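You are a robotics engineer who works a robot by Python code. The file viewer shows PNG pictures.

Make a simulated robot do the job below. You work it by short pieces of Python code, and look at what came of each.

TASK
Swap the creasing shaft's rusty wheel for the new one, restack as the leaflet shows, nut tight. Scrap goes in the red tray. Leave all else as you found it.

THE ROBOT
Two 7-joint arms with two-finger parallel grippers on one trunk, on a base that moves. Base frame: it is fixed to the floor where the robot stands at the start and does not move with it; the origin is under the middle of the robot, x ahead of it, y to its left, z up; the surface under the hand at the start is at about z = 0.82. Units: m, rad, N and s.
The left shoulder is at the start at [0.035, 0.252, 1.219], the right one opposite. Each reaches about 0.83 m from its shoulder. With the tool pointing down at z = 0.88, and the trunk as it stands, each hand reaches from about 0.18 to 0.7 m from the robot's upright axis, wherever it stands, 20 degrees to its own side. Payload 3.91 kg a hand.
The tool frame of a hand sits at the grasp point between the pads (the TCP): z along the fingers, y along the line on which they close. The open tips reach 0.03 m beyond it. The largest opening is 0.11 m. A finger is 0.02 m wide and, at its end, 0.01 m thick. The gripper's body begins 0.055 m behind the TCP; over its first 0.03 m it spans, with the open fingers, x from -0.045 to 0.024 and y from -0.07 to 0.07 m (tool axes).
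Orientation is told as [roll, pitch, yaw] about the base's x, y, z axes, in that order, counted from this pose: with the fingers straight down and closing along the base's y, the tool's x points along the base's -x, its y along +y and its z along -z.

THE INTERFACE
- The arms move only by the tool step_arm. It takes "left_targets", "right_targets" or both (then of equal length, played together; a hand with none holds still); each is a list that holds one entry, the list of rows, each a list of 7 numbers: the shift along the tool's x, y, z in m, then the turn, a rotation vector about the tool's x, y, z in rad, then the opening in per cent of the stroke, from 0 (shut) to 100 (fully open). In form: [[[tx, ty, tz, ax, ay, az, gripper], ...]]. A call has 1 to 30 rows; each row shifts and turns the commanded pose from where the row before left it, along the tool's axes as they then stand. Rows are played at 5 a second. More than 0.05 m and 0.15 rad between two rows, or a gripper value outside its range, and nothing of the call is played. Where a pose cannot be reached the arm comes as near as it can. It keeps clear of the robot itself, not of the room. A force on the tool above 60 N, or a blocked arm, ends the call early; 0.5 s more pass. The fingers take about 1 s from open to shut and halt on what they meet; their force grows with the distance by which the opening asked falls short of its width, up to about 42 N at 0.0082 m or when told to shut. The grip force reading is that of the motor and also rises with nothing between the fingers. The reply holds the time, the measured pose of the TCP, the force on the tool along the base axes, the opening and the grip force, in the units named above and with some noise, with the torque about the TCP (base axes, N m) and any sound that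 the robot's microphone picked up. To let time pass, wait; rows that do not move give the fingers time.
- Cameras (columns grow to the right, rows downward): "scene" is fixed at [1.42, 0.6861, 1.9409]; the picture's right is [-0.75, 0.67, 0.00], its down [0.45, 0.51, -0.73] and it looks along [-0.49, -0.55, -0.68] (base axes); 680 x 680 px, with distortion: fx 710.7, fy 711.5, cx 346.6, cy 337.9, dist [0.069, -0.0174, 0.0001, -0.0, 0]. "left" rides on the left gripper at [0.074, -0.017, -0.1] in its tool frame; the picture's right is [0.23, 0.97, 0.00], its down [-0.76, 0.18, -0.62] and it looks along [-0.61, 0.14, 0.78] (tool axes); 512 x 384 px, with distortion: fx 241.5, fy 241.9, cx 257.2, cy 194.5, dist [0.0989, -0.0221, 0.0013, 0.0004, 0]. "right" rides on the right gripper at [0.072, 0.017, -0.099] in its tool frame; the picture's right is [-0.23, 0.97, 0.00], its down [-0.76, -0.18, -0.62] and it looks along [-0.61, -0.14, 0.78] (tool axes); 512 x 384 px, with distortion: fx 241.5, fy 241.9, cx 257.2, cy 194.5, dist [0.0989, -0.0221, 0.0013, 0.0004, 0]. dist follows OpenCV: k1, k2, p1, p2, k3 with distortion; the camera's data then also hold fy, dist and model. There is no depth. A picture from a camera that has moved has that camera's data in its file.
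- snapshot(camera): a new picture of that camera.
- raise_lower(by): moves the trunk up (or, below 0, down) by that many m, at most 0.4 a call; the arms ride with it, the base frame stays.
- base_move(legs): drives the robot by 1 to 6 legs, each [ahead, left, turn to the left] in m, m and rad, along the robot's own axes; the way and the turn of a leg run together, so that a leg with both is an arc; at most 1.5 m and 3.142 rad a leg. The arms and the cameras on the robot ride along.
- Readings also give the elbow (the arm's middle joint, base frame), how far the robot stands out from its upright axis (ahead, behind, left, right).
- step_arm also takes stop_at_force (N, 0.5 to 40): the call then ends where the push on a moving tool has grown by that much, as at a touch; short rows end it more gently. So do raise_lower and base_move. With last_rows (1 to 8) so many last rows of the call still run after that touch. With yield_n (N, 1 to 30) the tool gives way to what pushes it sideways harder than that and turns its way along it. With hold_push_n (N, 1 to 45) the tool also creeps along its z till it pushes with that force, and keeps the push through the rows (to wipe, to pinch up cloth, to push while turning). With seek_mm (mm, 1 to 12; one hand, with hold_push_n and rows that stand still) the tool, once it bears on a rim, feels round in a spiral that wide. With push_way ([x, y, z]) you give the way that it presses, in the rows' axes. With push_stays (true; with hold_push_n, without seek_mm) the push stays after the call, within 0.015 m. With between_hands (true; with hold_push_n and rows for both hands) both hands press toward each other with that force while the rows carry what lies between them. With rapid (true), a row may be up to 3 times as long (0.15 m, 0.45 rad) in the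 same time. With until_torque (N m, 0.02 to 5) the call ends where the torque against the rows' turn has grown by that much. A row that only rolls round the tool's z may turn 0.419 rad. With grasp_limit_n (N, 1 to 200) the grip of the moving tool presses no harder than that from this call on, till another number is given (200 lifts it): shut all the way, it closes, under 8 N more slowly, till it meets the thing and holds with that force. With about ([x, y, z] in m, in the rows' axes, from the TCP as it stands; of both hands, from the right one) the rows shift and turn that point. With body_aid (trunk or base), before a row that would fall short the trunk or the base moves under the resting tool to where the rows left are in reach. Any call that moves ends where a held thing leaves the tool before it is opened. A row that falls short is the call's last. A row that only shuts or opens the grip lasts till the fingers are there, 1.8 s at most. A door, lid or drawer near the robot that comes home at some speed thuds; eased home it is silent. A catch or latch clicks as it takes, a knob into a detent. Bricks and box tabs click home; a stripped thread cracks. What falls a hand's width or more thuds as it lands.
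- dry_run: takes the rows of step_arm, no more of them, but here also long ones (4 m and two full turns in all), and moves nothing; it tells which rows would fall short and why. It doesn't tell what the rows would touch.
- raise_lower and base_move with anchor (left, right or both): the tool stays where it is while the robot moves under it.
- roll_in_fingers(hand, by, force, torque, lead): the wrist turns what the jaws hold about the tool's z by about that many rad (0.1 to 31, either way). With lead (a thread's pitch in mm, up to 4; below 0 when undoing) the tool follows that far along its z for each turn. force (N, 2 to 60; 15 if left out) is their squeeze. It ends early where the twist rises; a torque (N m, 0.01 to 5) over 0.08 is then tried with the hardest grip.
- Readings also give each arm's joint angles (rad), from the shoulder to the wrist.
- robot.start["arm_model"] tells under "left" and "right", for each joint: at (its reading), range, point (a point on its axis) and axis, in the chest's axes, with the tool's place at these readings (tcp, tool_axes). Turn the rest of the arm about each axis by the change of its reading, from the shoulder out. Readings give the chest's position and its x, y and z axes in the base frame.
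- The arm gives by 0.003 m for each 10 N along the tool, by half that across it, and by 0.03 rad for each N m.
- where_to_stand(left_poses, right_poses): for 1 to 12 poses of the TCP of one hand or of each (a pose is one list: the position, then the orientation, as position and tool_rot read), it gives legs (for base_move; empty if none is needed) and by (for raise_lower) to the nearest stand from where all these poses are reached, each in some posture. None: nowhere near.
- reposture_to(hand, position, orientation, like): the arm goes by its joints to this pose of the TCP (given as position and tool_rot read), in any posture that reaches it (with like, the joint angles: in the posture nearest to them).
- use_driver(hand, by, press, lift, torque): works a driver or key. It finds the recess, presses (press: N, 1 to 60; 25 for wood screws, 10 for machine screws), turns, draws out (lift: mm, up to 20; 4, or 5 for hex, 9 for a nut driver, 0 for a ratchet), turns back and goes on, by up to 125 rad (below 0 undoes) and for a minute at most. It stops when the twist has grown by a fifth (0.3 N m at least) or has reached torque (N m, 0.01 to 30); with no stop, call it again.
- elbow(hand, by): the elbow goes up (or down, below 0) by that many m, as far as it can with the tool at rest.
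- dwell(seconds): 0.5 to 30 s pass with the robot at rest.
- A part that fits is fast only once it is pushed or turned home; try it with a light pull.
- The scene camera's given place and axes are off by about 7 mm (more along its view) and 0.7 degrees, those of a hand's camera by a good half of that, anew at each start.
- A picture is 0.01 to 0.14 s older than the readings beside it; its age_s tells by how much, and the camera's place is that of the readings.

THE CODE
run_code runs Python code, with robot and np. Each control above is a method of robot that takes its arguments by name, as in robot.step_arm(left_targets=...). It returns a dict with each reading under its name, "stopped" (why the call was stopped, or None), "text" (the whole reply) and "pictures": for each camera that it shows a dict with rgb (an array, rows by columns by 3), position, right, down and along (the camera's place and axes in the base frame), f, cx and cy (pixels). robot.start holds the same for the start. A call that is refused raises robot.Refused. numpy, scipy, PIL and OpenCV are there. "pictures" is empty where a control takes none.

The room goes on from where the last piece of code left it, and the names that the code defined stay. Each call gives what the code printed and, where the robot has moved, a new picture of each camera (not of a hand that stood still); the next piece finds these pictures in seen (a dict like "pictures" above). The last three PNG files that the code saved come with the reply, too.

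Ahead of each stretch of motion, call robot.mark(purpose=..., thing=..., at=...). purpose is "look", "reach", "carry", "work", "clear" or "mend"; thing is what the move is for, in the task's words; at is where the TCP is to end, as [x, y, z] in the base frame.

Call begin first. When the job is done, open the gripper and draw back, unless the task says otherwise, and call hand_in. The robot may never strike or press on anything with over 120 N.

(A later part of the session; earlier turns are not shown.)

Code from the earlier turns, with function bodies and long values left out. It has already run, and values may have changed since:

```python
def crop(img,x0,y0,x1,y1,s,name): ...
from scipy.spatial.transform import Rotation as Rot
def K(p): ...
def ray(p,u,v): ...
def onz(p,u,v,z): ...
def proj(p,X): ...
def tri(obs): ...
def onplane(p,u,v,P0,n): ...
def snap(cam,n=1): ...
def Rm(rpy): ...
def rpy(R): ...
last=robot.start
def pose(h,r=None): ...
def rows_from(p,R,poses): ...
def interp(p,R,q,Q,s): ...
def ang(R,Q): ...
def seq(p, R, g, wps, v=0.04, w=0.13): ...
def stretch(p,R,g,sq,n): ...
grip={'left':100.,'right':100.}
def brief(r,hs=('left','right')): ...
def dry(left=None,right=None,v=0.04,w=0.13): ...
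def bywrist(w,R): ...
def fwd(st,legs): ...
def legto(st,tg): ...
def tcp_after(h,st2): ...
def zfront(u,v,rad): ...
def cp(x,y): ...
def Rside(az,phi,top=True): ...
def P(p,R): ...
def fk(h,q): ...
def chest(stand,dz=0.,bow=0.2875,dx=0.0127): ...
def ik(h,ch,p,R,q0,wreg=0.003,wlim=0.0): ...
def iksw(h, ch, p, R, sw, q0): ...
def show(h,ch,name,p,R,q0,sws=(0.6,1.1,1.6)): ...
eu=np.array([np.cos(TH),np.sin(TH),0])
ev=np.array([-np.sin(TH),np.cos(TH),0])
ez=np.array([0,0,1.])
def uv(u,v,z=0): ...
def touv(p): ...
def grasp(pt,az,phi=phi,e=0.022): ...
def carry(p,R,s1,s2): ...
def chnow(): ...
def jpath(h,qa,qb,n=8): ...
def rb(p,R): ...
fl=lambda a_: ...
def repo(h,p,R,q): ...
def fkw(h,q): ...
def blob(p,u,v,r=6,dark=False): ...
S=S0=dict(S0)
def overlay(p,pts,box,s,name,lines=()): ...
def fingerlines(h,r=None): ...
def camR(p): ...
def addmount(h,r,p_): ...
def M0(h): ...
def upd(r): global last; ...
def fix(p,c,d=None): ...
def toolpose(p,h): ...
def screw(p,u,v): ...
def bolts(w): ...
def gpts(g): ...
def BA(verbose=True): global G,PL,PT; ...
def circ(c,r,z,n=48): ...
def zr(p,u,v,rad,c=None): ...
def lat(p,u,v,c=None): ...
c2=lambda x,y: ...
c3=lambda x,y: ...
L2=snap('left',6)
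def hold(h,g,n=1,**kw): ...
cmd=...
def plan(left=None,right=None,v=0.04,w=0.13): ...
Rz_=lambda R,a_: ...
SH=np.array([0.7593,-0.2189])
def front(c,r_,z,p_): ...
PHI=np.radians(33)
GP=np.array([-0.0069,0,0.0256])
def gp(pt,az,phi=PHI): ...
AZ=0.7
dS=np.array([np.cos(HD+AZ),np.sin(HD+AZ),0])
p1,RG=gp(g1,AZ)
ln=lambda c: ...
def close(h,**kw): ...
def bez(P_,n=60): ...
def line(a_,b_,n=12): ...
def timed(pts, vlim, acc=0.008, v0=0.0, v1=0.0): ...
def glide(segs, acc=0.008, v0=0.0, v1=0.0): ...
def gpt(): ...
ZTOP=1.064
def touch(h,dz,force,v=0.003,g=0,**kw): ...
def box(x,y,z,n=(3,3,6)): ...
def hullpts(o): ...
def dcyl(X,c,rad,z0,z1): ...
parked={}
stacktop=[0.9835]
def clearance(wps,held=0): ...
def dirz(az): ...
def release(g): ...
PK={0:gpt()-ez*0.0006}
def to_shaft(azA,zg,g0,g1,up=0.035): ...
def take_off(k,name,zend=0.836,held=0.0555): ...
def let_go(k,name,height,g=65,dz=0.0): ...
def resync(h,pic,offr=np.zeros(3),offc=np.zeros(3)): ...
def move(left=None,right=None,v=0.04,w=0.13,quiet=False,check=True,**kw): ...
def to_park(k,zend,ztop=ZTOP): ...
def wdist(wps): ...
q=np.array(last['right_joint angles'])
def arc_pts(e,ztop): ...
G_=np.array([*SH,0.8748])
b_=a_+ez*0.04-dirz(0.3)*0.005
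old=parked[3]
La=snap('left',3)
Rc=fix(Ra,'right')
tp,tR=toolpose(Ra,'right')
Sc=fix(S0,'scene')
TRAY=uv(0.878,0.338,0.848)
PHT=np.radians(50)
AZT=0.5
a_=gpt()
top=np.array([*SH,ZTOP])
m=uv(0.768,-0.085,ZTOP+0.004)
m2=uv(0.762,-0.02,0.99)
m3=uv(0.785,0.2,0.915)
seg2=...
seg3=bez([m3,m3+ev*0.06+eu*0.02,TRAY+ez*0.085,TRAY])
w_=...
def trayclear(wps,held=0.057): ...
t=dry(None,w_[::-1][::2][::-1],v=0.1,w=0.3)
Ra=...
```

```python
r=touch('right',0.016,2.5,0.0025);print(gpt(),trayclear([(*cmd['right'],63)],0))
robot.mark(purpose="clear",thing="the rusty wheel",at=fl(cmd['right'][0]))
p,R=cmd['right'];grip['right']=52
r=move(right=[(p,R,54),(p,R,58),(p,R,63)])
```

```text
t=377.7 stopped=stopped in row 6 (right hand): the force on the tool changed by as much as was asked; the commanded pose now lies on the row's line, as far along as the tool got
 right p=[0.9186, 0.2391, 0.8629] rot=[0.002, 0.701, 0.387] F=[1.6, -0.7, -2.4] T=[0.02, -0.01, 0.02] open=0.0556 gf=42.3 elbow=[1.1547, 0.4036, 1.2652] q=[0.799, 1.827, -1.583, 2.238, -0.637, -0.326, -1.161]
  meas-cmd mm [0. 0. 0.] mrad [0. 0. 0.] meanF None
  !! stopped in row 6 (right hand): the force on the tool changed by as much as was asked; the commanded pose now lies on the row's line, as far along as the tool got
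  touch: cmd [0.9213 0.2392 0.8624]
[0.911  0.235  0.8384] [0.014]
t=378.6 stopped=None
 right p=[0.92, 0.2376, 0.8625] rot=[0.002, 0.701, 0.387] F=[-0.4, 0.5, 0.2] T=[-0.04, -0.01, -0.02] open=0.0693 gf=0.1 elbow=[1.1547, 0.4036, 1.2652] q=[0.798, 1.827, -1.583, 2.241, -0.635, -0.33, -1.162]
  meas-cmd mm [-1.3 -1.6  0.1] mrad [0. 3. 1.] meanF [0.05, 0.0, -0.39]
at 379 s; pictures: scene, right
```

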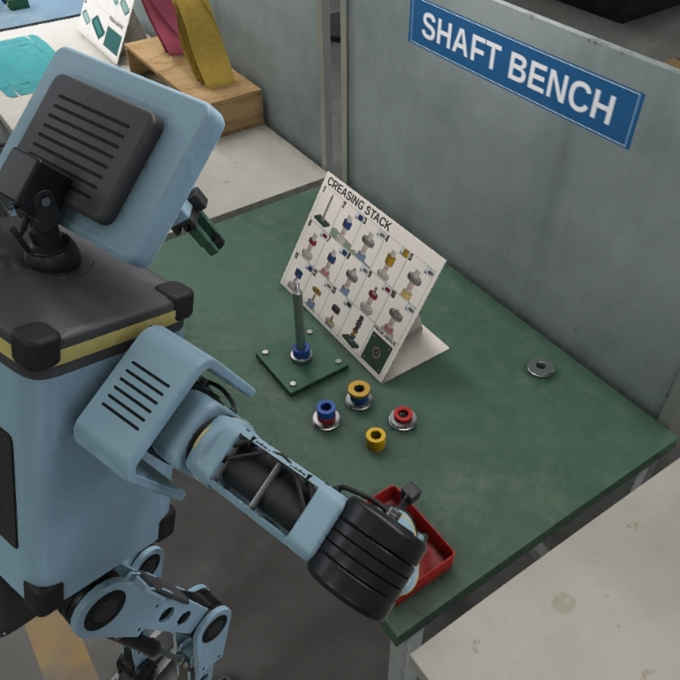

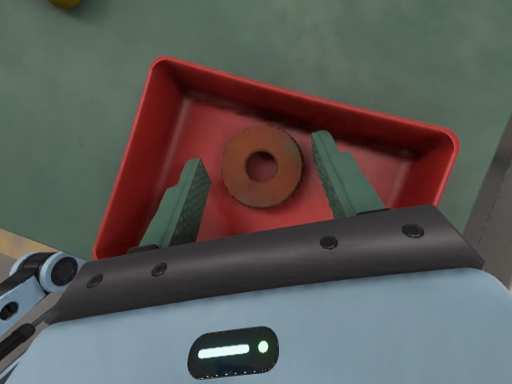

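```python
NW=onz(fix(S0,'scene'),540.5,365.3,0.834);print(NW,touv(NW),onz(fix(L2,'left'),22,203,0.834));NW[2]=0.8275
for az_ in (-0.1,0.0,0.15):
    print(az_,wdist([gp(NW,az_)]),robot.where_to_stand(right_poses=[P(*gp(NW,az_))])['text'].replace('\n',' '))
AZN=0.0
a_=gpt();b_=a_+ez*0.05;pre=NW-dirz(AZN)*0.11+ez*0.11
w_=glide([(line(a_,b_),0.025,(AZT,AZT),(63,63),(PHT,PHT)),(bez([b_,b_+ez*0.05-eu*0.02,pre-dirz(AZN)*0.2,pre]),0.044,(AZT,AZN),(63,72),(PHT,PHI))],acc=0.01)
print(wdist(w_).round(3),trayclear(w_,0));clearance(w_)
dry(None,w_)
dry(None,w_+[(*gp(NW,AZN),70)])
q=np.array(last['right_joint angles']);c=chnow()
for i,w in enumerate(w_):
    q,e,el,m=ik('right',c,w[0],w[1],q,0.004,0.002);print(i,q.round(2),round(e,4),el.round(2))
```

```text
[0.388  0.1436 0.834 ] [0.3689 0.1872] [0.4031 0.1365 0.834 ]
-0.1 [0.6756] legs: [[0.075, 0.0, 0.0]] by: -0.2
0.0 [0.674] legs: [[0.075, 0.0, 0.0]] by: -0.2
0.15 [0.6756] legs: [[0.075, 0.0, 0.0]] by: -0.2
[0.328 0.319 0.306 0.299 0.3   0.307 0.319 0.337 0.36  0.388 0.421 0.458 0.489 0.513 0.527 0.533] [0.014 0.016 0.033 0.043 0.054 0.063 0.09  0.105 0.119 0.141 0.163 0.186 0.203 0.216 0.223 0.226]
16 {'shaft': (0.268, 11), 'stack': (0.28, 10), 'p0': (0.145, 10), 'p1': (0.087, 8), 'p2': (0.165, 8), 'p3': (0.091, 6)}
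16 every row is in reach
20 right hand would fall short: row 20 (row 20: the arm is stretched; short by 0.035 m and 0.0 rad; the last pose is in reach with the trunk moved by -0.15 m; with body_aid the robot looks for a place from which the rows are in reach)
0 [ 0.79  1.85 -1.57  2.26 -0.63 -0.32 -1.16] 0.0 [1.16 0.4  1.27]
1 [ 0.78  1.9  -1.53  2.29 -0.59 -0.3  -1.18] 0.0 [1.16 0.4  1.29]
2 [ 0.75  1.97 -1.47  2.34 -0.55 -0.28 -1.19] 0.0 [1.17 0.39 1.31]
3 [ 0.66  2.01 -1.32  2.36 -0.44 -0.26 -1.22] 0.0001 [1.16 0.39 1.33]
4 [ 0.48  2.   -1.07  2.36 -0.26 -0.31 -1.28] 0.0001 [1.14 0.38 1.33]
5 [ 0.29  1.96 -0.79  2.34 -0.06 -0.39 -1.36] 0.0001 [1.11 0.38 1.32]
6 [ 0.08  1.89 -0.49  2.29  0.12 -0.49 -1.46] 0.0001 [1.08 0.38 1.3 ]
7 [ 0.22  1.56 -0.38  2.23  0.47 -0.7  -1.96] 0.0003 [1.1 0.4 1.2]
8 [ 0.45  1.31 -0.46  2.14  0.5  -0.89 -2.14] 0.0001 [1.09 0.38 1.12]
9 [ 0.61  1.13 -0.52  2.03  0.43 -0.99 -2.19] 0.0 [1.06 0.35 1.08]
10 [ 0.73  0.99 -0.57  1.9   0.35 -1.04 -2.21] 0.0 [1.03 0.32 1.05]
11 [ 0.84  0.88 -0.61  1.75  0.29 -1.04 -2.23] 0.0 [1.   0.29 1.04]
12 [ 0.93  0.8  -0.64  1.6   0.26 -1.   -2.26] 0.0 [0.98 0.27 1.03]
13 [ 1.    0.76 -0.67  1.48  0.26 -0.96 -2.28] 0.0 [0.97 0.25 1.04]
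14 [ 1.04  0.73 -0.69  1.41  0.27 -0.93 -2.3 ] 0.0 [0.96 0.25 1.04]
15 [ 1.06  0.72 -0.7   1.38  0.28 -0.92 -2.3 ] 0.0 [0.95 0.24 1.04]
at 379 s; pictures: scene
```

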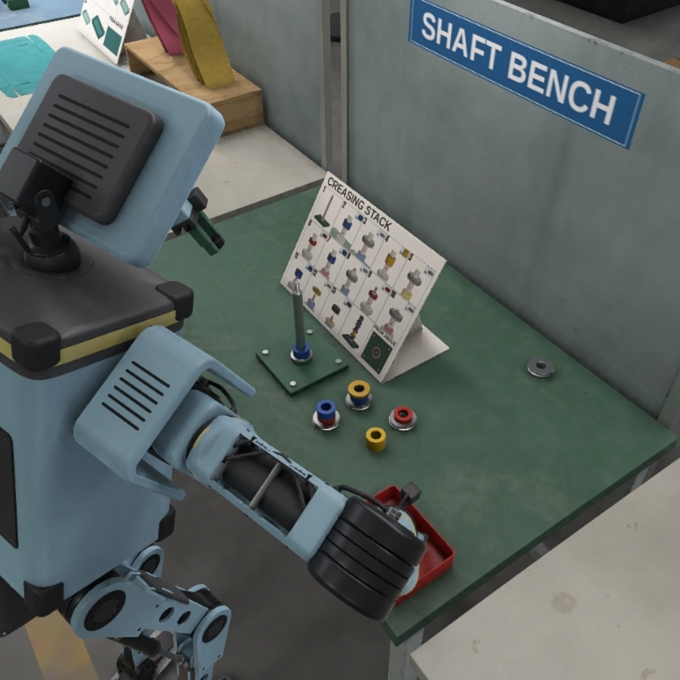

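```python
pre=NW-dirz(AZN)*0.12+ez*0.185
w_=glide([(line(a_,b_),0.025,(AZT,AZT),(63,63),(PHT,PHT)),(bez([b_,b_+ez*0.04-eu*0.03,pre-dirz(AZN)*0.2-ez*0.04,pre]),0.044,(AZT,AZN),(63,72),(PHT,PHI))],acc=0.01)
print(wdist(w_).round(3),trayclear(w_,0))
extra=[(*gp(uv(0.7,0.1,1.05),0.3),70),(*gp([*SH,1.064],AZ),70),(*gp([*SH,0.875],AZ),70),(*gp(PK[3],0.3),70)]
rr=rows_from(*cmd['right'],[(w[0],w[1],w[2]) for w in w_+extra]);print(len(rr),robot.dry_run(right_targets=[rr])['text'])
```

```text
[0.328 0.319 0.306 0.301 0.301 0.304 0.312 0.325 0.344 0.369 0.399 0.433 0.464 0.486 0.501 0.506] [0.014 0.017 0.033 0.04  0.056 0.071 0.1   0.127 0.145 0.17  0.198 0.226 0.252 0.269 0.28  0.283]
20 right hand would fall short: row 19, 20 (row 19: joint 1, 2 at its end (1 is at the shoulder); short by 0.186 m and 0.0 rad; another posture of the arm reaches the last pose; with body_aid the robot looks for a place from which the rows are in reach)
at 379 s; pictures: scene
```

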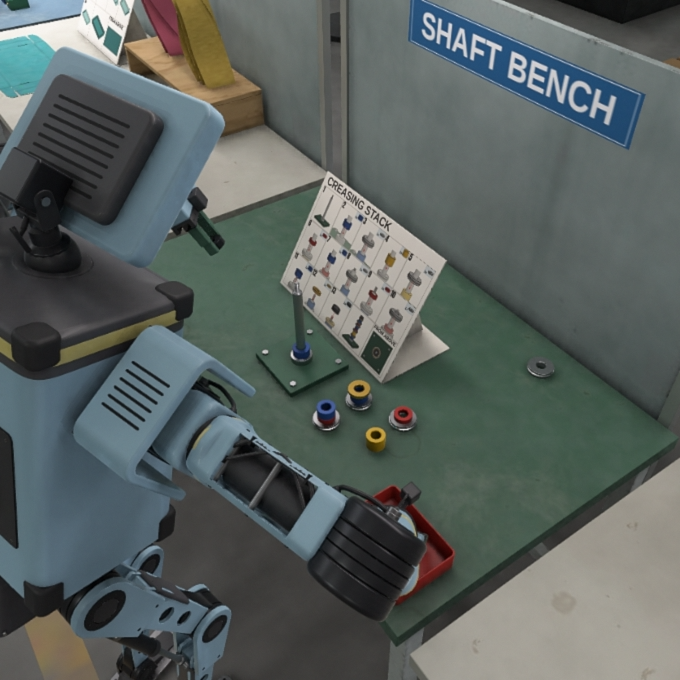

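```python
for mid,azm in ((uv(0.78,0.23,0.905),0.45),(uv(0.78,0.2,0.905),0.55),(uv(0.76,0.24,0.90),0.3)):
    b_=a_+ez*0.035;tg_=np.array([-.75,-.66,0])[0]*eu-0.5*ev
    w_=glide([(line(a_,b_),0.025,(AZT,AZT),(63,63),(PHT,PHT)),(bez([b_,b_+ez*0.035,mid-tg_*0.05,mid]),0.04,(AZT,azm),(63,66),(PHT,PHI)),(bez([mid,mid+tg_*0.07,pre-dirz(AZN)*0.1-ez*0.06,pre]),0.044,(azm,AZN),(66,72))],acc=0.01)
    print(wdist(w_).round(3),trayclear(w_,0)[:9]);clearance(w_)
    rr=rows_from(*cmd['right'],[(w[0],w[1],w[2]) for w in w_+extra]);t=robot.dry_run(right_targets=[rr])['text'];print(len(rr),t)
    if 'every row' in t: break
```

```text
[0.329 0.32  0.307 0.296 0.292 0.297 0.308 0.326 0.346 0.368 0.392 0.419 0.448 0.473 0.491 0.502 0.506] [0.014 0.016 0.031 0.035 0.04  0.053 0.059 0.063 0.083]
17 {'shaft': (0.264, 11), 'stack': (0.27, 8), 'p0': (0.11, 8), 'p1': (0.066, 8), 'p2': (0.122, 7), 'p3': (0.052, 6)}
21 every row is in reach
at 379 s; pictures: scene
```

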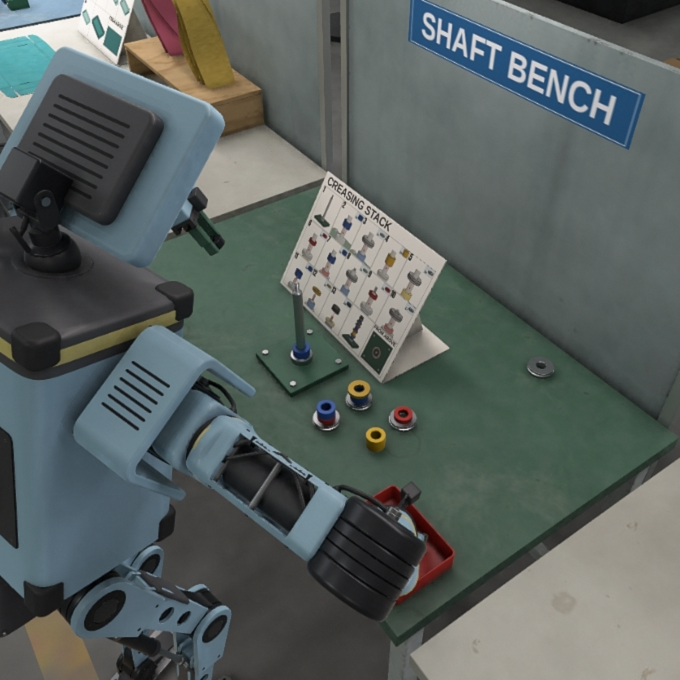

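```python
robot.mark(purpose="reach",thing="the new wheel",at=fl(gp(NW,AZN)[0]))
r=move(right=w_)
Ra=snap('right',3);Rc=fix(Ra,'right');print(proj(Rc,NW+ez*0.007))
overlay(Rc,[],(180,40,340,200),6,'a.png',[circ(NW,.0265,.8345)])
```

```text
t=382.6 stopped=None
 right p=[0.5235, 0.1264, 1.032] rot=[-0.003, 1.0, -0.118] F=[-0.6, -0.8, -0.1] T=[0.03, 0.0, -0.01] open=0.0796 gf=0.0 elbow=[0.9382, 0.2792, 1.1237] q=[1.375, 0.904, -1.087, 1.508, 0.464, -0.99, -2.11]
  meas-cmd mm [-1.3 -1.4 -0.2] mrad [-1.  5. -0.] meanF None
[270.8647 145.6397]
at 383 s; pictures: scene, right, a.png
```

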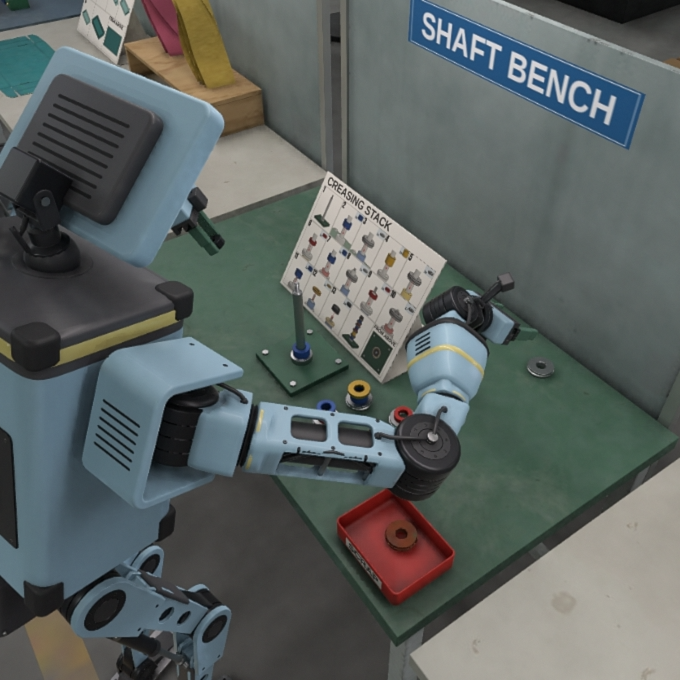

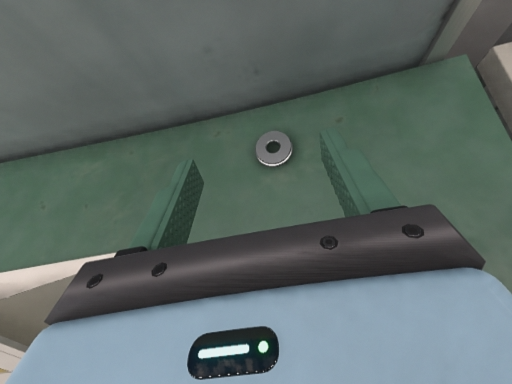

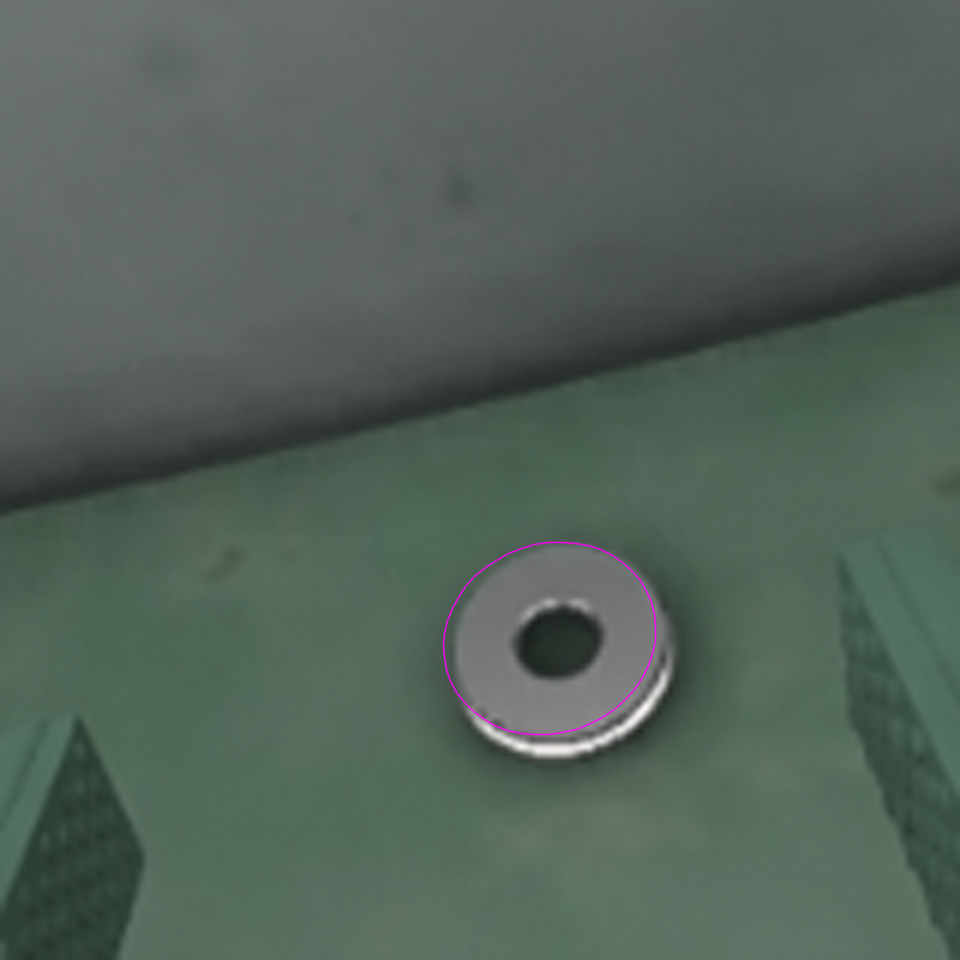

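```python
NW=onz(Rc,180+559/6-.5,40+640/6-.5,0.8345);NW[2]=0.8275;print(NW)
r=upd(robot.raise_lower(by=-0.12));print(r['text'])
Ra=snap('right',3);resync('right',Ra,np.array([-0.001,-0.0008,0.0008]),np.zeros(3));print(cmd['right'][0],wdist([gp(NW,AZN)]))
dry(None,[(*gp(NW,AZN),70)])
```

```text
[0.3897 0.1459 0.8275]
time: 384.6
left_position: [0.8363, -0.4066, 0.9808]
left_tool_rot: [-0.007, -0.506, 2.427]
left_ft_force: [-0.8, -0.2, -1.6]
left_torque: [-0.03, -0.02, -0.01]
left_opening: 0.0384
left_finger_force: 24.3
left_joint angles: [1.637, 0.838, -0.805, 2.253, 1.381, -1.604, 0.365]
left_elbow: [1.0467, -0.6957, 0.9964]
right_position: [0.5232, 0.1275, 0.9157]
right_tool_rot: [-0.004, 1.002, -0.121]
right_ft_force: [1.1, -0.3, -0.8]
right_torque: [-0.03, 0.03, -0.05]
right_opening: 0.0796
right_finger_force: 0.1
right_joint angles: [1.464, 0.969, -0.892, 1.693, 0.44, -1.094, -2.142]
right_elbow: [0.9275, 0.2937, 0.9793]
trunk travel left (down, up): [-0.352, 0.163]
robot x, y, heading: [1.2536, -0.1748, -2.978]
stands out: [0.718, 0.306, 0.562, 0.591]
chest position: [1.2034, -0.1793, 1.0971]
chest axes: [[-0.8485, -0.1412, -0.5099], [0.1642, -0.9864, 0.0], [-0.503, -0.0837, 0.8602]]
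reading [0.5232 0.1275 0.9157] camera [0.5245 0.1285 0.913 ]
[0.5243 0.1284 0.914 ] [0.5981]
4 every row is in reach
at 385 s; pictures: scene, right, left
```

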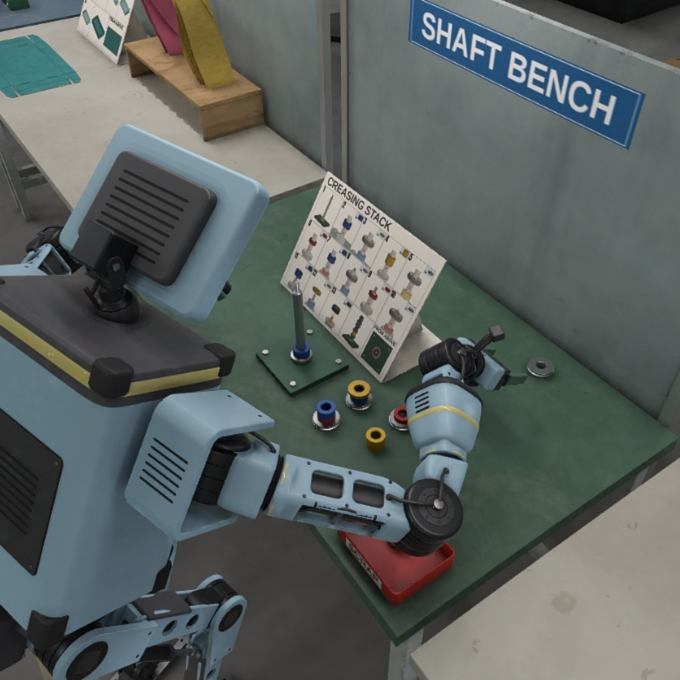

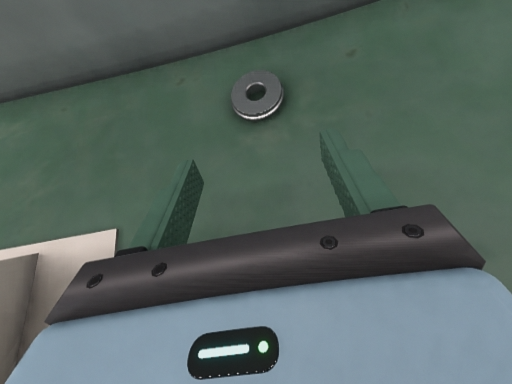

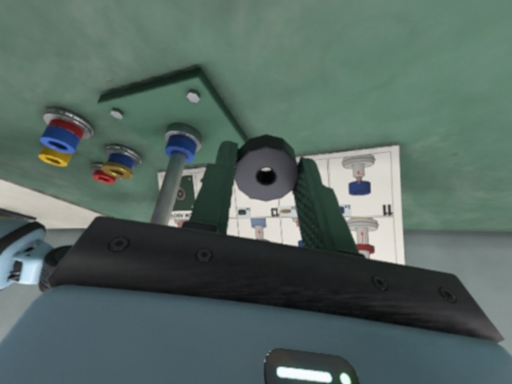

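```python
Rc=fix(Ra,'right');overlay(Rc,[],(210,50,310,150),9,'b.png',[circ(NW,.0265,.8345),circ(NW,.0115,.8345)])
a_=gpt();e=NW+ez*0.006
w_=glide([(bez([a_,a_+dirz(AZN)*0.04-ez*0.01,e-dirz(AZN)*0.03+ez*0.02,e]),0.03,(AZN,AZN),(72,68))],acc=0.009)
r=move(right=w_+[w_[-1]])
Ra=snap('right',3);Rc=fix(Ra,'right')
overlay(Rc,[],(180,90,340,230),6,'a.png',[circ(NW,.0265,.8345),circ(NW,.0115,.8345)])
tp,tR=toolpose(Ra,'right');print('cam-derived - cmd',((tp-cmd['right'][0])*1000).round(1),(Rot.from_matrix(tR@cmd['right'][1].T).as_rotvec()*1000).round(1))
```

```text
t=386.7 stopped=None
 right p=[0.4064, 0.1435, 0.8518] rot=[-0.005, 0.986, -0.112] F=[-0.5, -0.9, -0.7] T=[0.01, 0.0, 0.0] open=0.0744 gf=0.1 elbow=[0.8641, 0.2031, 0.9699] q=[1.613, 0.646, -0.955, 0.941, 0.506, -0.721, -2.426]
  meas-cmd mm [-0.9 -0.4 -1.4] mrad [-4. -8.  7.] meanF None
cam-derived - cmd [-0.3 -1.  -3.1] [-2.3 -8.4  6.4]
at 387 s; pictures: scene, right, b.png, a.png
```

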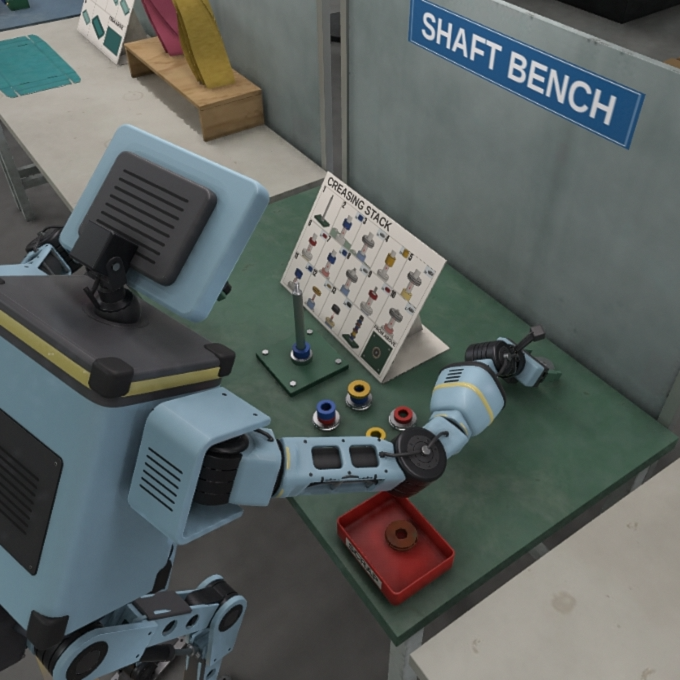

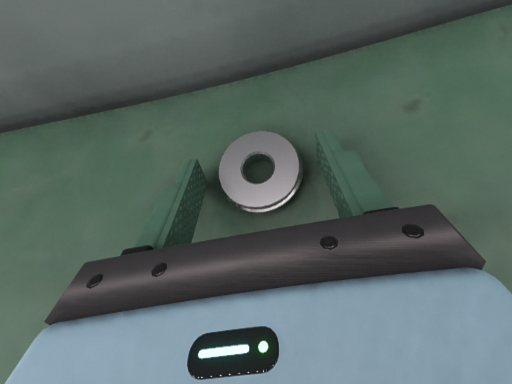

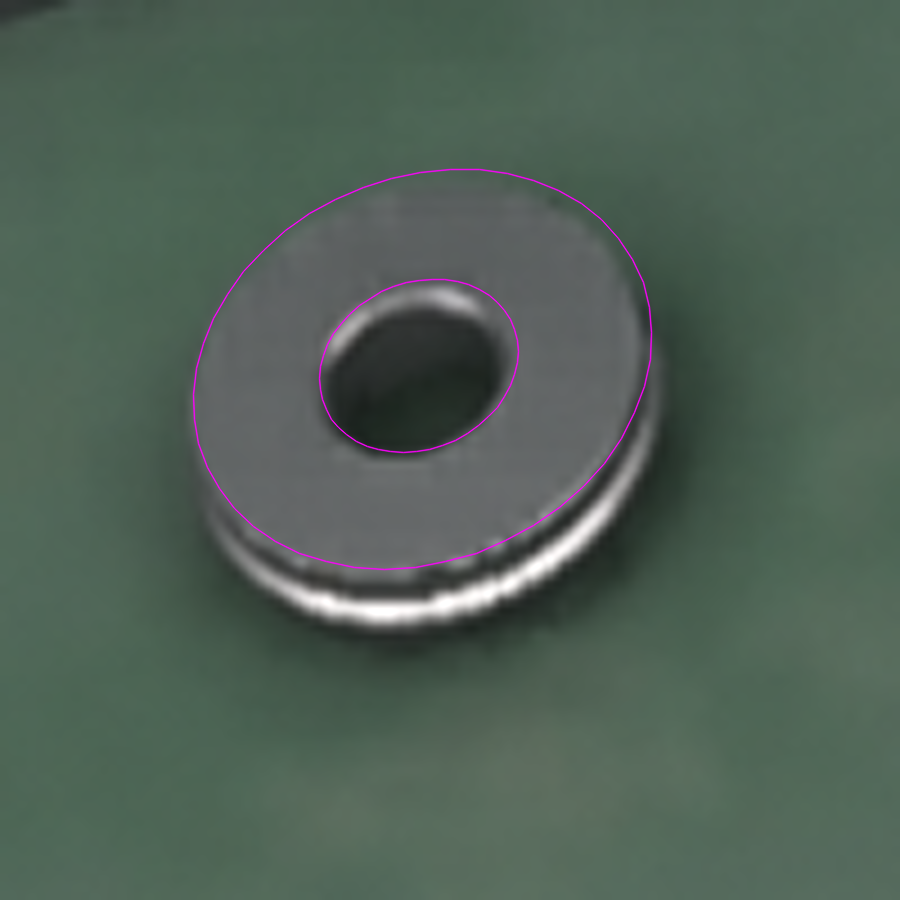

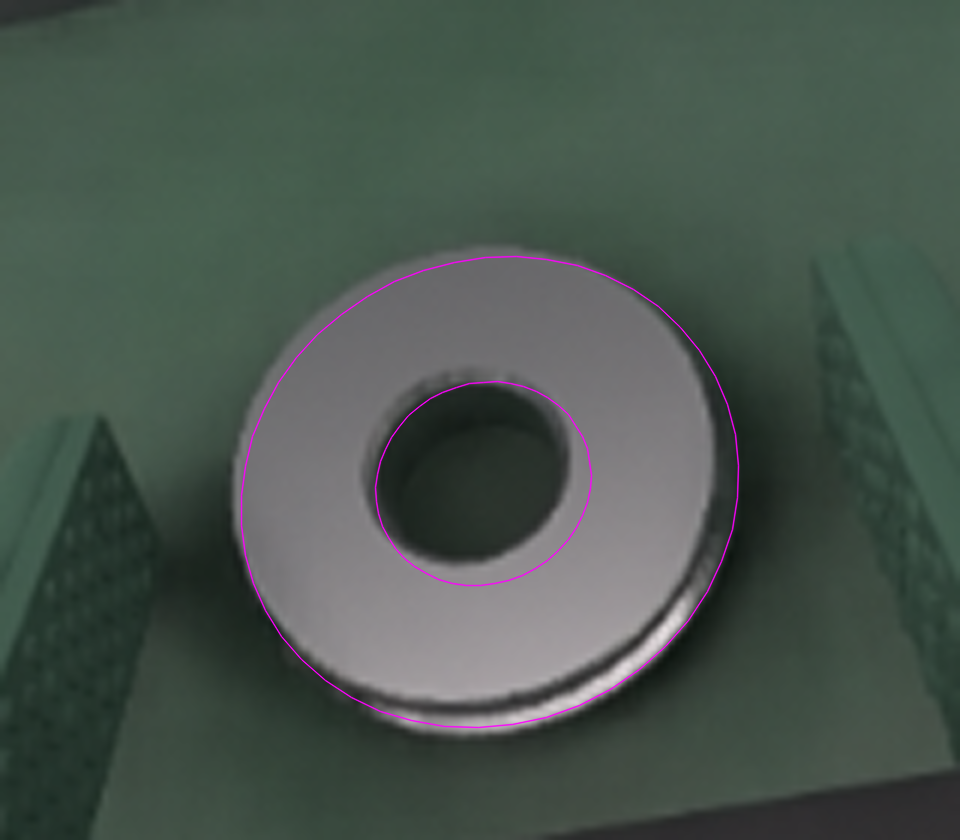

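```python
d=ray(Rc,258,168.5);print(d)
p,R=cmd['right'];p2=p+d*0.006
r=move(right=[(p2,R,62,0.003)],stop_at_force=3)
if not r['stopped']:
    r=close('right')
    Rb=snap('right',3);crop(Rb['rgb'],180,60,360,230,5,'a.png')
```

```text
[-0.4249 -0.067  -0.9027]
t=387.5 stopped=None
 right p=[0.4035, 0.1429, 0.8456] rot=[-0.003, 0.986, -0.112] F=[0.4, -0.3, -0.1] T=[-0.01, -0.01, 0.0] open=0.0683 gf=0.0 elbow=[0.8615, 0.1983, 0.9685] q=[1.616, 0.628, -0.958, 0.901, 0.508, -0.696, -2.436]
  meas-cmd mm [-1.3 -0.6 -2.2] mrad [-3. -9.  6.] meanF None
t=388.5 stopped=None
 right p=[0.4035, 0.1428, 0.8457] rot=[-0.003, 0.986, -0.112] F=[0.5, 0.0, 0.7] T=[0.0, -0.02, 0.03] open=0.0554 gf=42.1 elbow=[0.8615, 0.1983, 0.9685] q=[1.616, 0.627, -0.956, 0.901, 0.506, -0.696, -2.436]
  meas-cmd mm [-1.3 -0.7 -2.1] mrad [-3. -9.  6.] meanF [0.16, -0.21, 0.21]
at 389 s; pictures: scene, right, a.png
```

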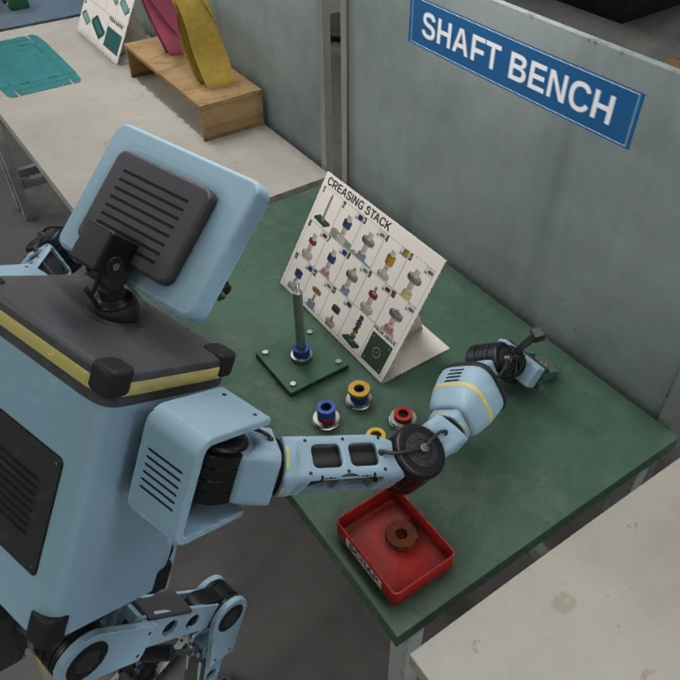

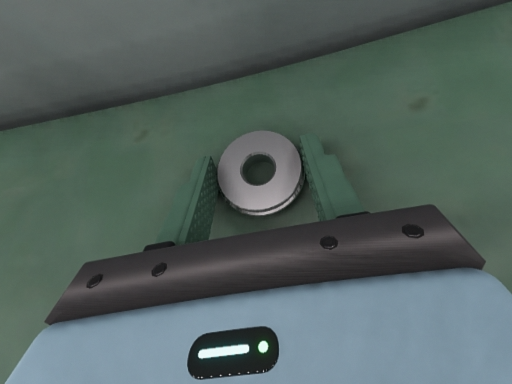

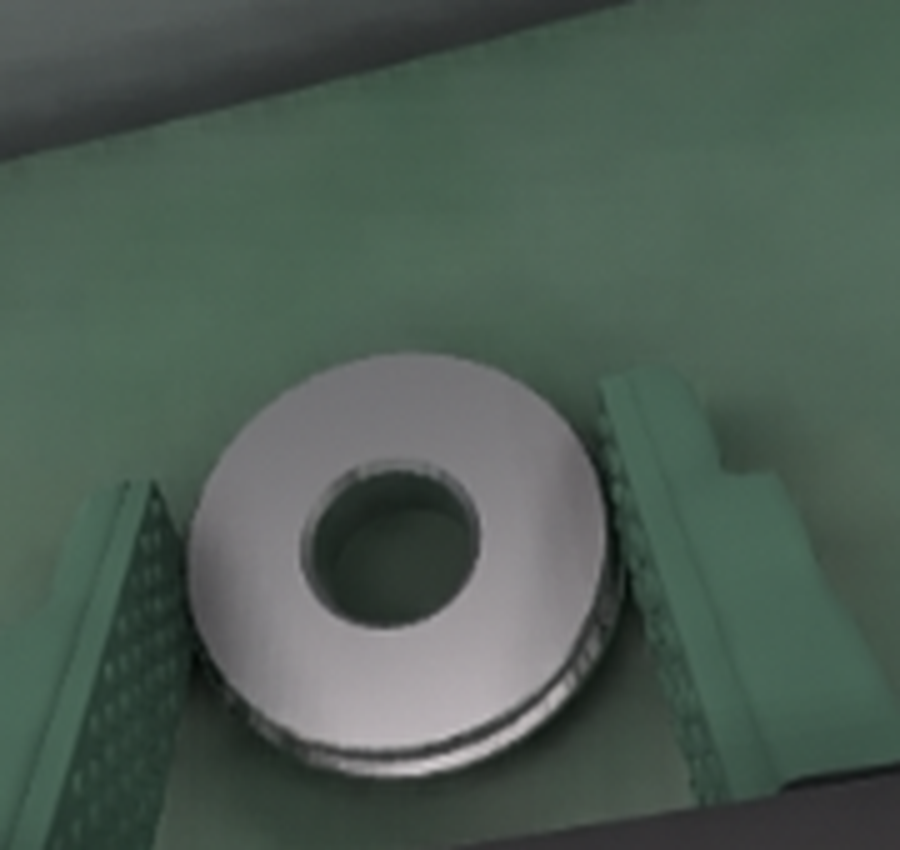

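```python
NEWpic=Rb
a_=gpt();e=NW-dirz(AZN)*0.10+ez*0.10
robot.mark(purpose="carry",thing="the new wheel (to the shaft)",at=fl(gp([*SH,0.8745],AZ)[0]))
w_=glide([(bez([a_,a_+ez*0.05,e+dirz(AZN)*0.04-ez*0.01,e]),0.035,(AZN,AZN),(0,0))],acc=0.009)
r=move(right=w_)
assert r['right_ft_force'][2]<-0.8
r=upd(robot.raise_lower(by=0.12));brief(r);print(r['chest position'],r['chest axes'],r['trunk travel left (down, up)'])
Ra=snap('right',3);La=snap('left',3);resync('right',Ra,np.array([-0.001,-0.0008,0.0008]),np.zeros(3));print(cmd['right'][0],rpy(cmd['right'][1]))
print(toolpose(La,'left')[0],cmd['left'][0])
```

```text
t=390.8 stopped=None
 right p=[0.5043, 0.1333, 0.9461] rot=[-0.002, 0.984, -0.111] F=[0.6, 0.4, -1.8] T=[0.03, -0.03, -0.02] open=0.0554 gf=42.0 elbow=[0.9094, 0.2862, 0.9918] q=[1.559, 0.942, -0.894, 1.616, 0.529, -1.115, -2.239]
  meas-cmd mm [-2.4  0.9 -1.1] mrad [ -2. -11.   6.] meanF None
t=392.8 stopped=None
 left p=[0.8351, -0.4051, 1.0982] rot=[-0.004, -0.502, 2.427] F=[-0.9, -0.5, -0.7] T=[-0.03, -0.05, 0.02] open=0.0384 gf=25.0 elbow=[1.0678, -0.6756, 1.1109] q=[1.354, 0.768, -0.78, 2.122, 1.316, -1.62, 0.255]
 right p=[0.5055, 0.1309, 1.0632] rot=[-0.004, 0.988, -0.115] F=[-0.4, 0.0, -1.2] T=[0.0, -0.09, 0.0] open=0.0554 gf=41.7 elbow=[0.9291, 0.2685, 1.1208] q=[1.375, 0.848, -0.942, 1.436, 0.517, -1.037, -2.279]
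[1.2409, -0.1731, 1.2235] [[-0.944, -0.1572, -0.2901], [0.1642, -0.9864, 0.0002], [-0.2862, -0.0474, 0.957]] [-0.472, 0.043]
reading [0.5055 0.1309 1.0632] camera [0.5067 0.1326 1.0616]
[0.5066 0.1321 1.062 ] [-0.0025  0.9882 -0.1131]
[ 0.8339 -0.4044  1.0996] [ 0.835 -0.405  1.1  ]
at 393 s; pictures: scene, right, left
```

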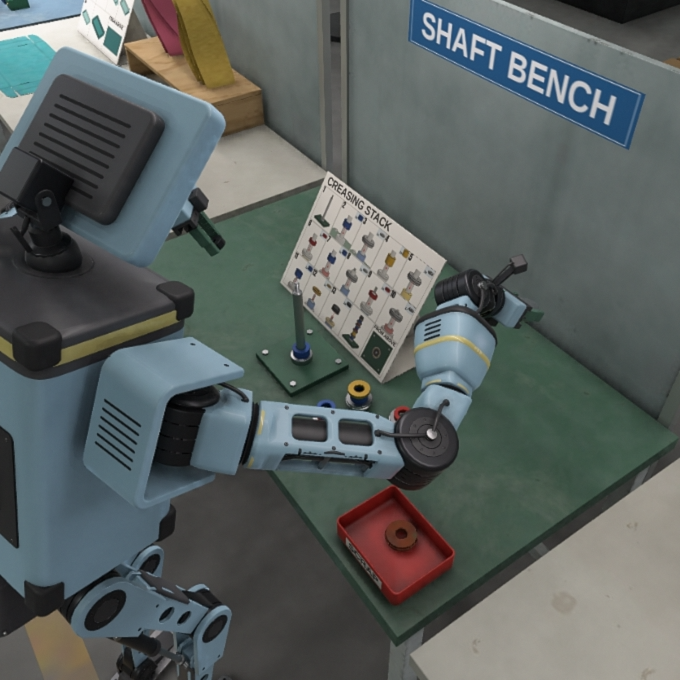

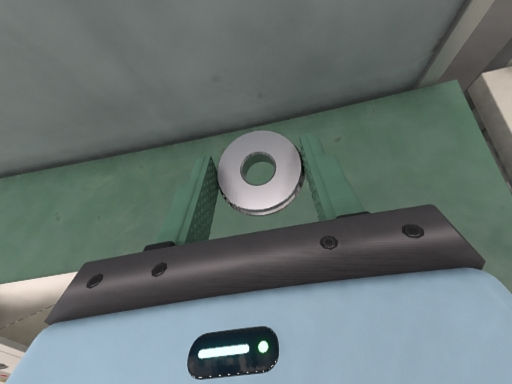

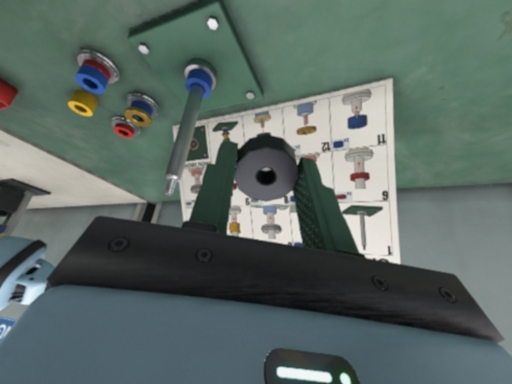

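```python
def inhand(pic,u,v,dz):
    # where a point seen at (u,v), dz above the grip point, lies from the grip point (base axes, hand as in the picture)
    tp,tR=toolpose(pic,'right');g_=tp+tR@GP;return onz(fix(pic,'right'),u,v,g_[2]+dz)-g_,tR
o,tR=inhand(Ra,180+391/5-.5,60+544/5-.5,0.007);oT=tR.T@(o*[1,1,0]);off=RG@oT;print('bore from grip point',(off*1000).round(1))
a_=gpt();e=np.array([*SH,1.059])-off*[1,1,0]
w_=glide([(bez([a_,uv(0.68,0.2,1.05),uv(0.72,0.02,1.085),e+ez*0.004]),0.036,(AZN,AZ),(0,0)),(line(e+ez*0.004,e),0.01,(AZ,AZ),(0,0))],acc=0.008)
clearance(w_,0.057);print(wdist(w_).round(3))
r=move(right=w_+[w_[-1]])
Ra=snap('right',3);La=snap('left',3);Rc=fix(Ra,'right')
overlay(Rc,[],(205,115,315,225),9,'a.png',[circ(SH,.004,1.045)]);crop(La['rgb'],90,130,230,240,7,'b.png')
tp,tR=toolpose(Ra,'right');print('cam-derived - cmd',((tp-cmd['right'][0])*1000).round(1),(Rot.from_matrix(tR@cmd['right'][1].T).as_rotvec()*1000).round(1))
```

```text
bore from grip point [-0.2  0.3  0. ]
18 {'held-shaft': (0.013, 15), 'shaft': (0.014, 15), 'held-stack': (0.184, 17), 'stack': (0.186, 17), 'held-p0': (0.198, 8), 'p0': (0.199, 8), 'held-p1': (0.203, 6), 'p1': (0.208, 6), 'held-p2': (0.203, 11), 'p2': (0.212, 10), 'held-p3': (0.214, 7), 'p3': (0.22, 6), 'leaflet': (0.151, 9)}
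[0.515 0.502 0.481 0.453 0.419 0.388 0.361 0.339 0.323 0.313 0.309 0.308 0.312 0.318 0.326 0.332 0.336 0.337]
t=396.8 stopped=None
 right p=[0.7728, -0.2112, 1.0823] rot=[0.008, 0.994, 0.589] F=[-0.1, -1.1, -2.4] T=[0.04, -0.02, -0.01] open=0.0554 gf=42.3 elbow=[0.8914, 0.1682, 1.0776] q=[1.353, 0.515, -1.145, 2.222, 0.417, -1.447, -2.128]
  meas-cmd mm [-1.4 -1.8  3.6] mrad [ 4.  2. -3.] meanF None
cam-derived - cmd [ 0.5 -1.5  1.1] [4.1 2.8 0.8]
at 397 s; pictures: scene, right, a.png, b.png
```

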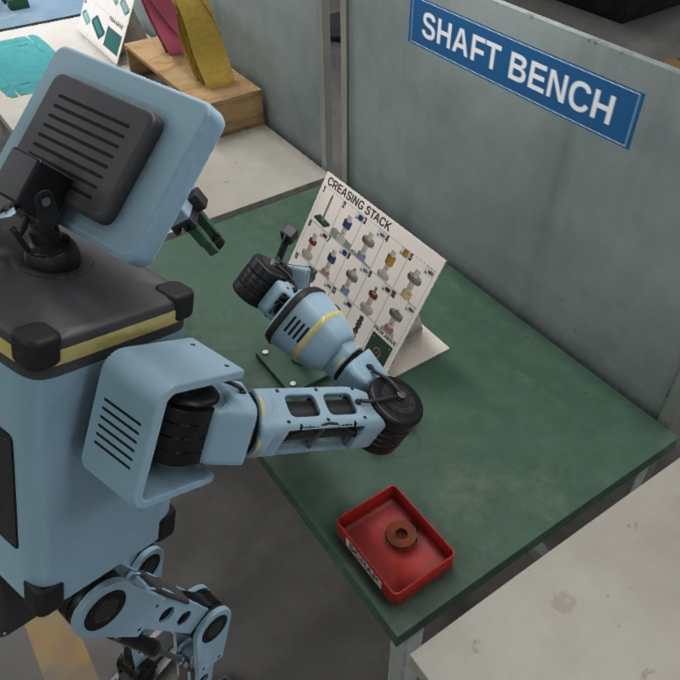

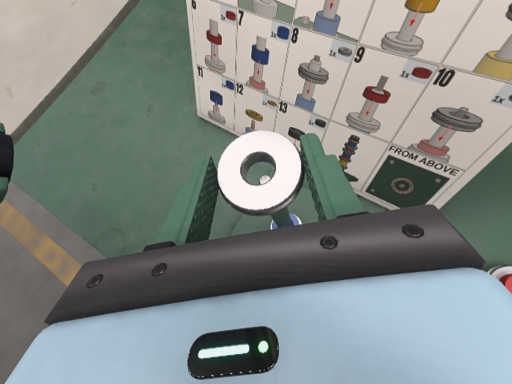

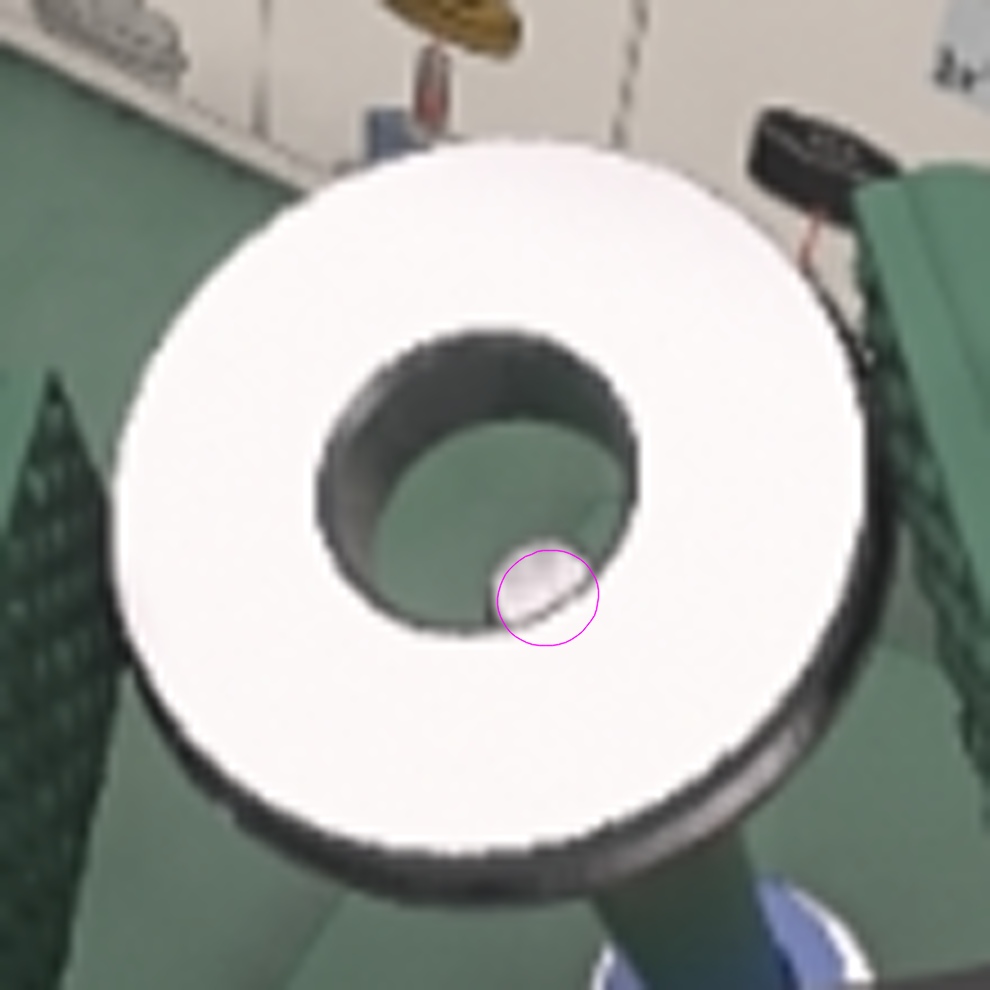

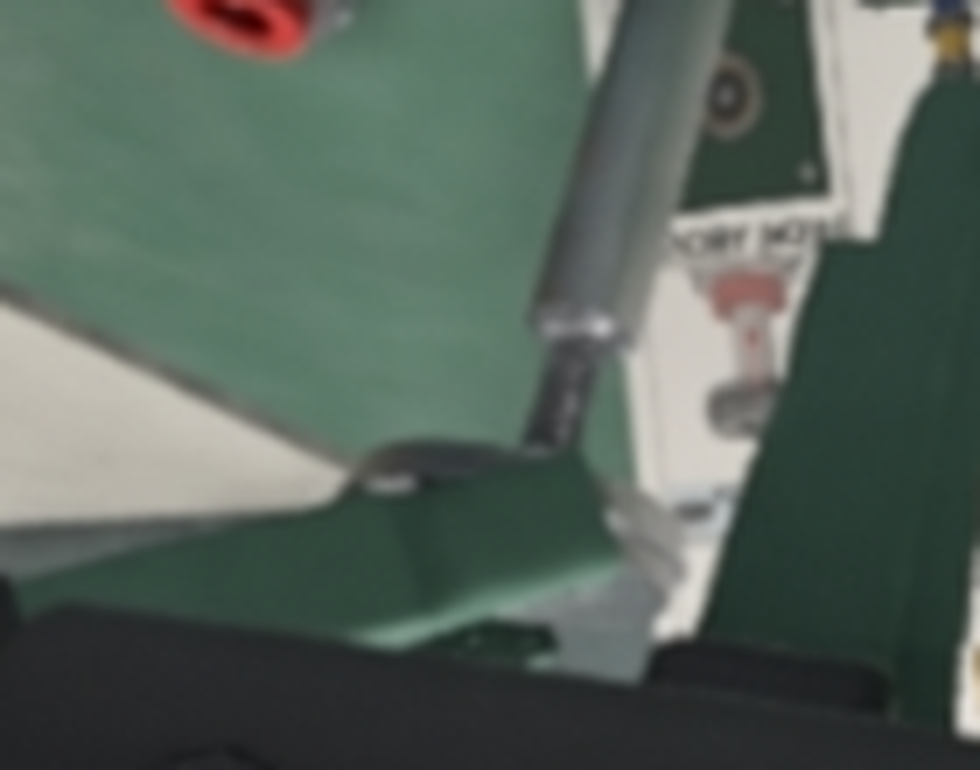

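```python
def camsync(pic,k=1.0):
    tp,tR=toolpose(pic,'right');d=tp-cmd['right'][0];cmd['right']=(cmd['right'][0]+d*k,cmd['right'][1]);print('sync mm',(d*1000).round(1))
camsync(Ra)
XY=SH-off[:2]
r=move(right=[(*gp([*XY,1.038],AZ),0,0.006)]+[(*gp([*XY,1.038],AZ),0)],stop_at_force=5)
Ra=snap('right',3);Rc=fix(Ra,'right')
overlay(Rc,[],(225,135,295,205),14,'a.png',[circ(SH,.004,1.045),circ(SH,.0115,1.045)])
tp,tR=toolpose(Ra,'right');print('cam-derived - cmd',((tp-cmd['right'][0])*1000).round(1))
```

```text
sync mm [ 0.5 -1.5  1.1]
t=398.0 stopped=None
 right p=[0.773, -0.2088, 1.0597] rot=[0.008, 0.994, 0.589] F=[-0.2, 0.1, -2.4] T=[0.0, -0.05, 0.02] open=0.0554 gf=41.8 elbow=[0.8992, 0.1684, 1.0708] q=[1.311, 0.534, -1.175, 2.213, 0.367, -1.4, -2.121]
  meas-cmd mm [-1.2  0.6  2. ] mrad [ 4.  2. -3.] meanF None
cam-derived - cmd [-1.2  1.3  0.6]
at 398 s; pictures: scene, right, a.png
```

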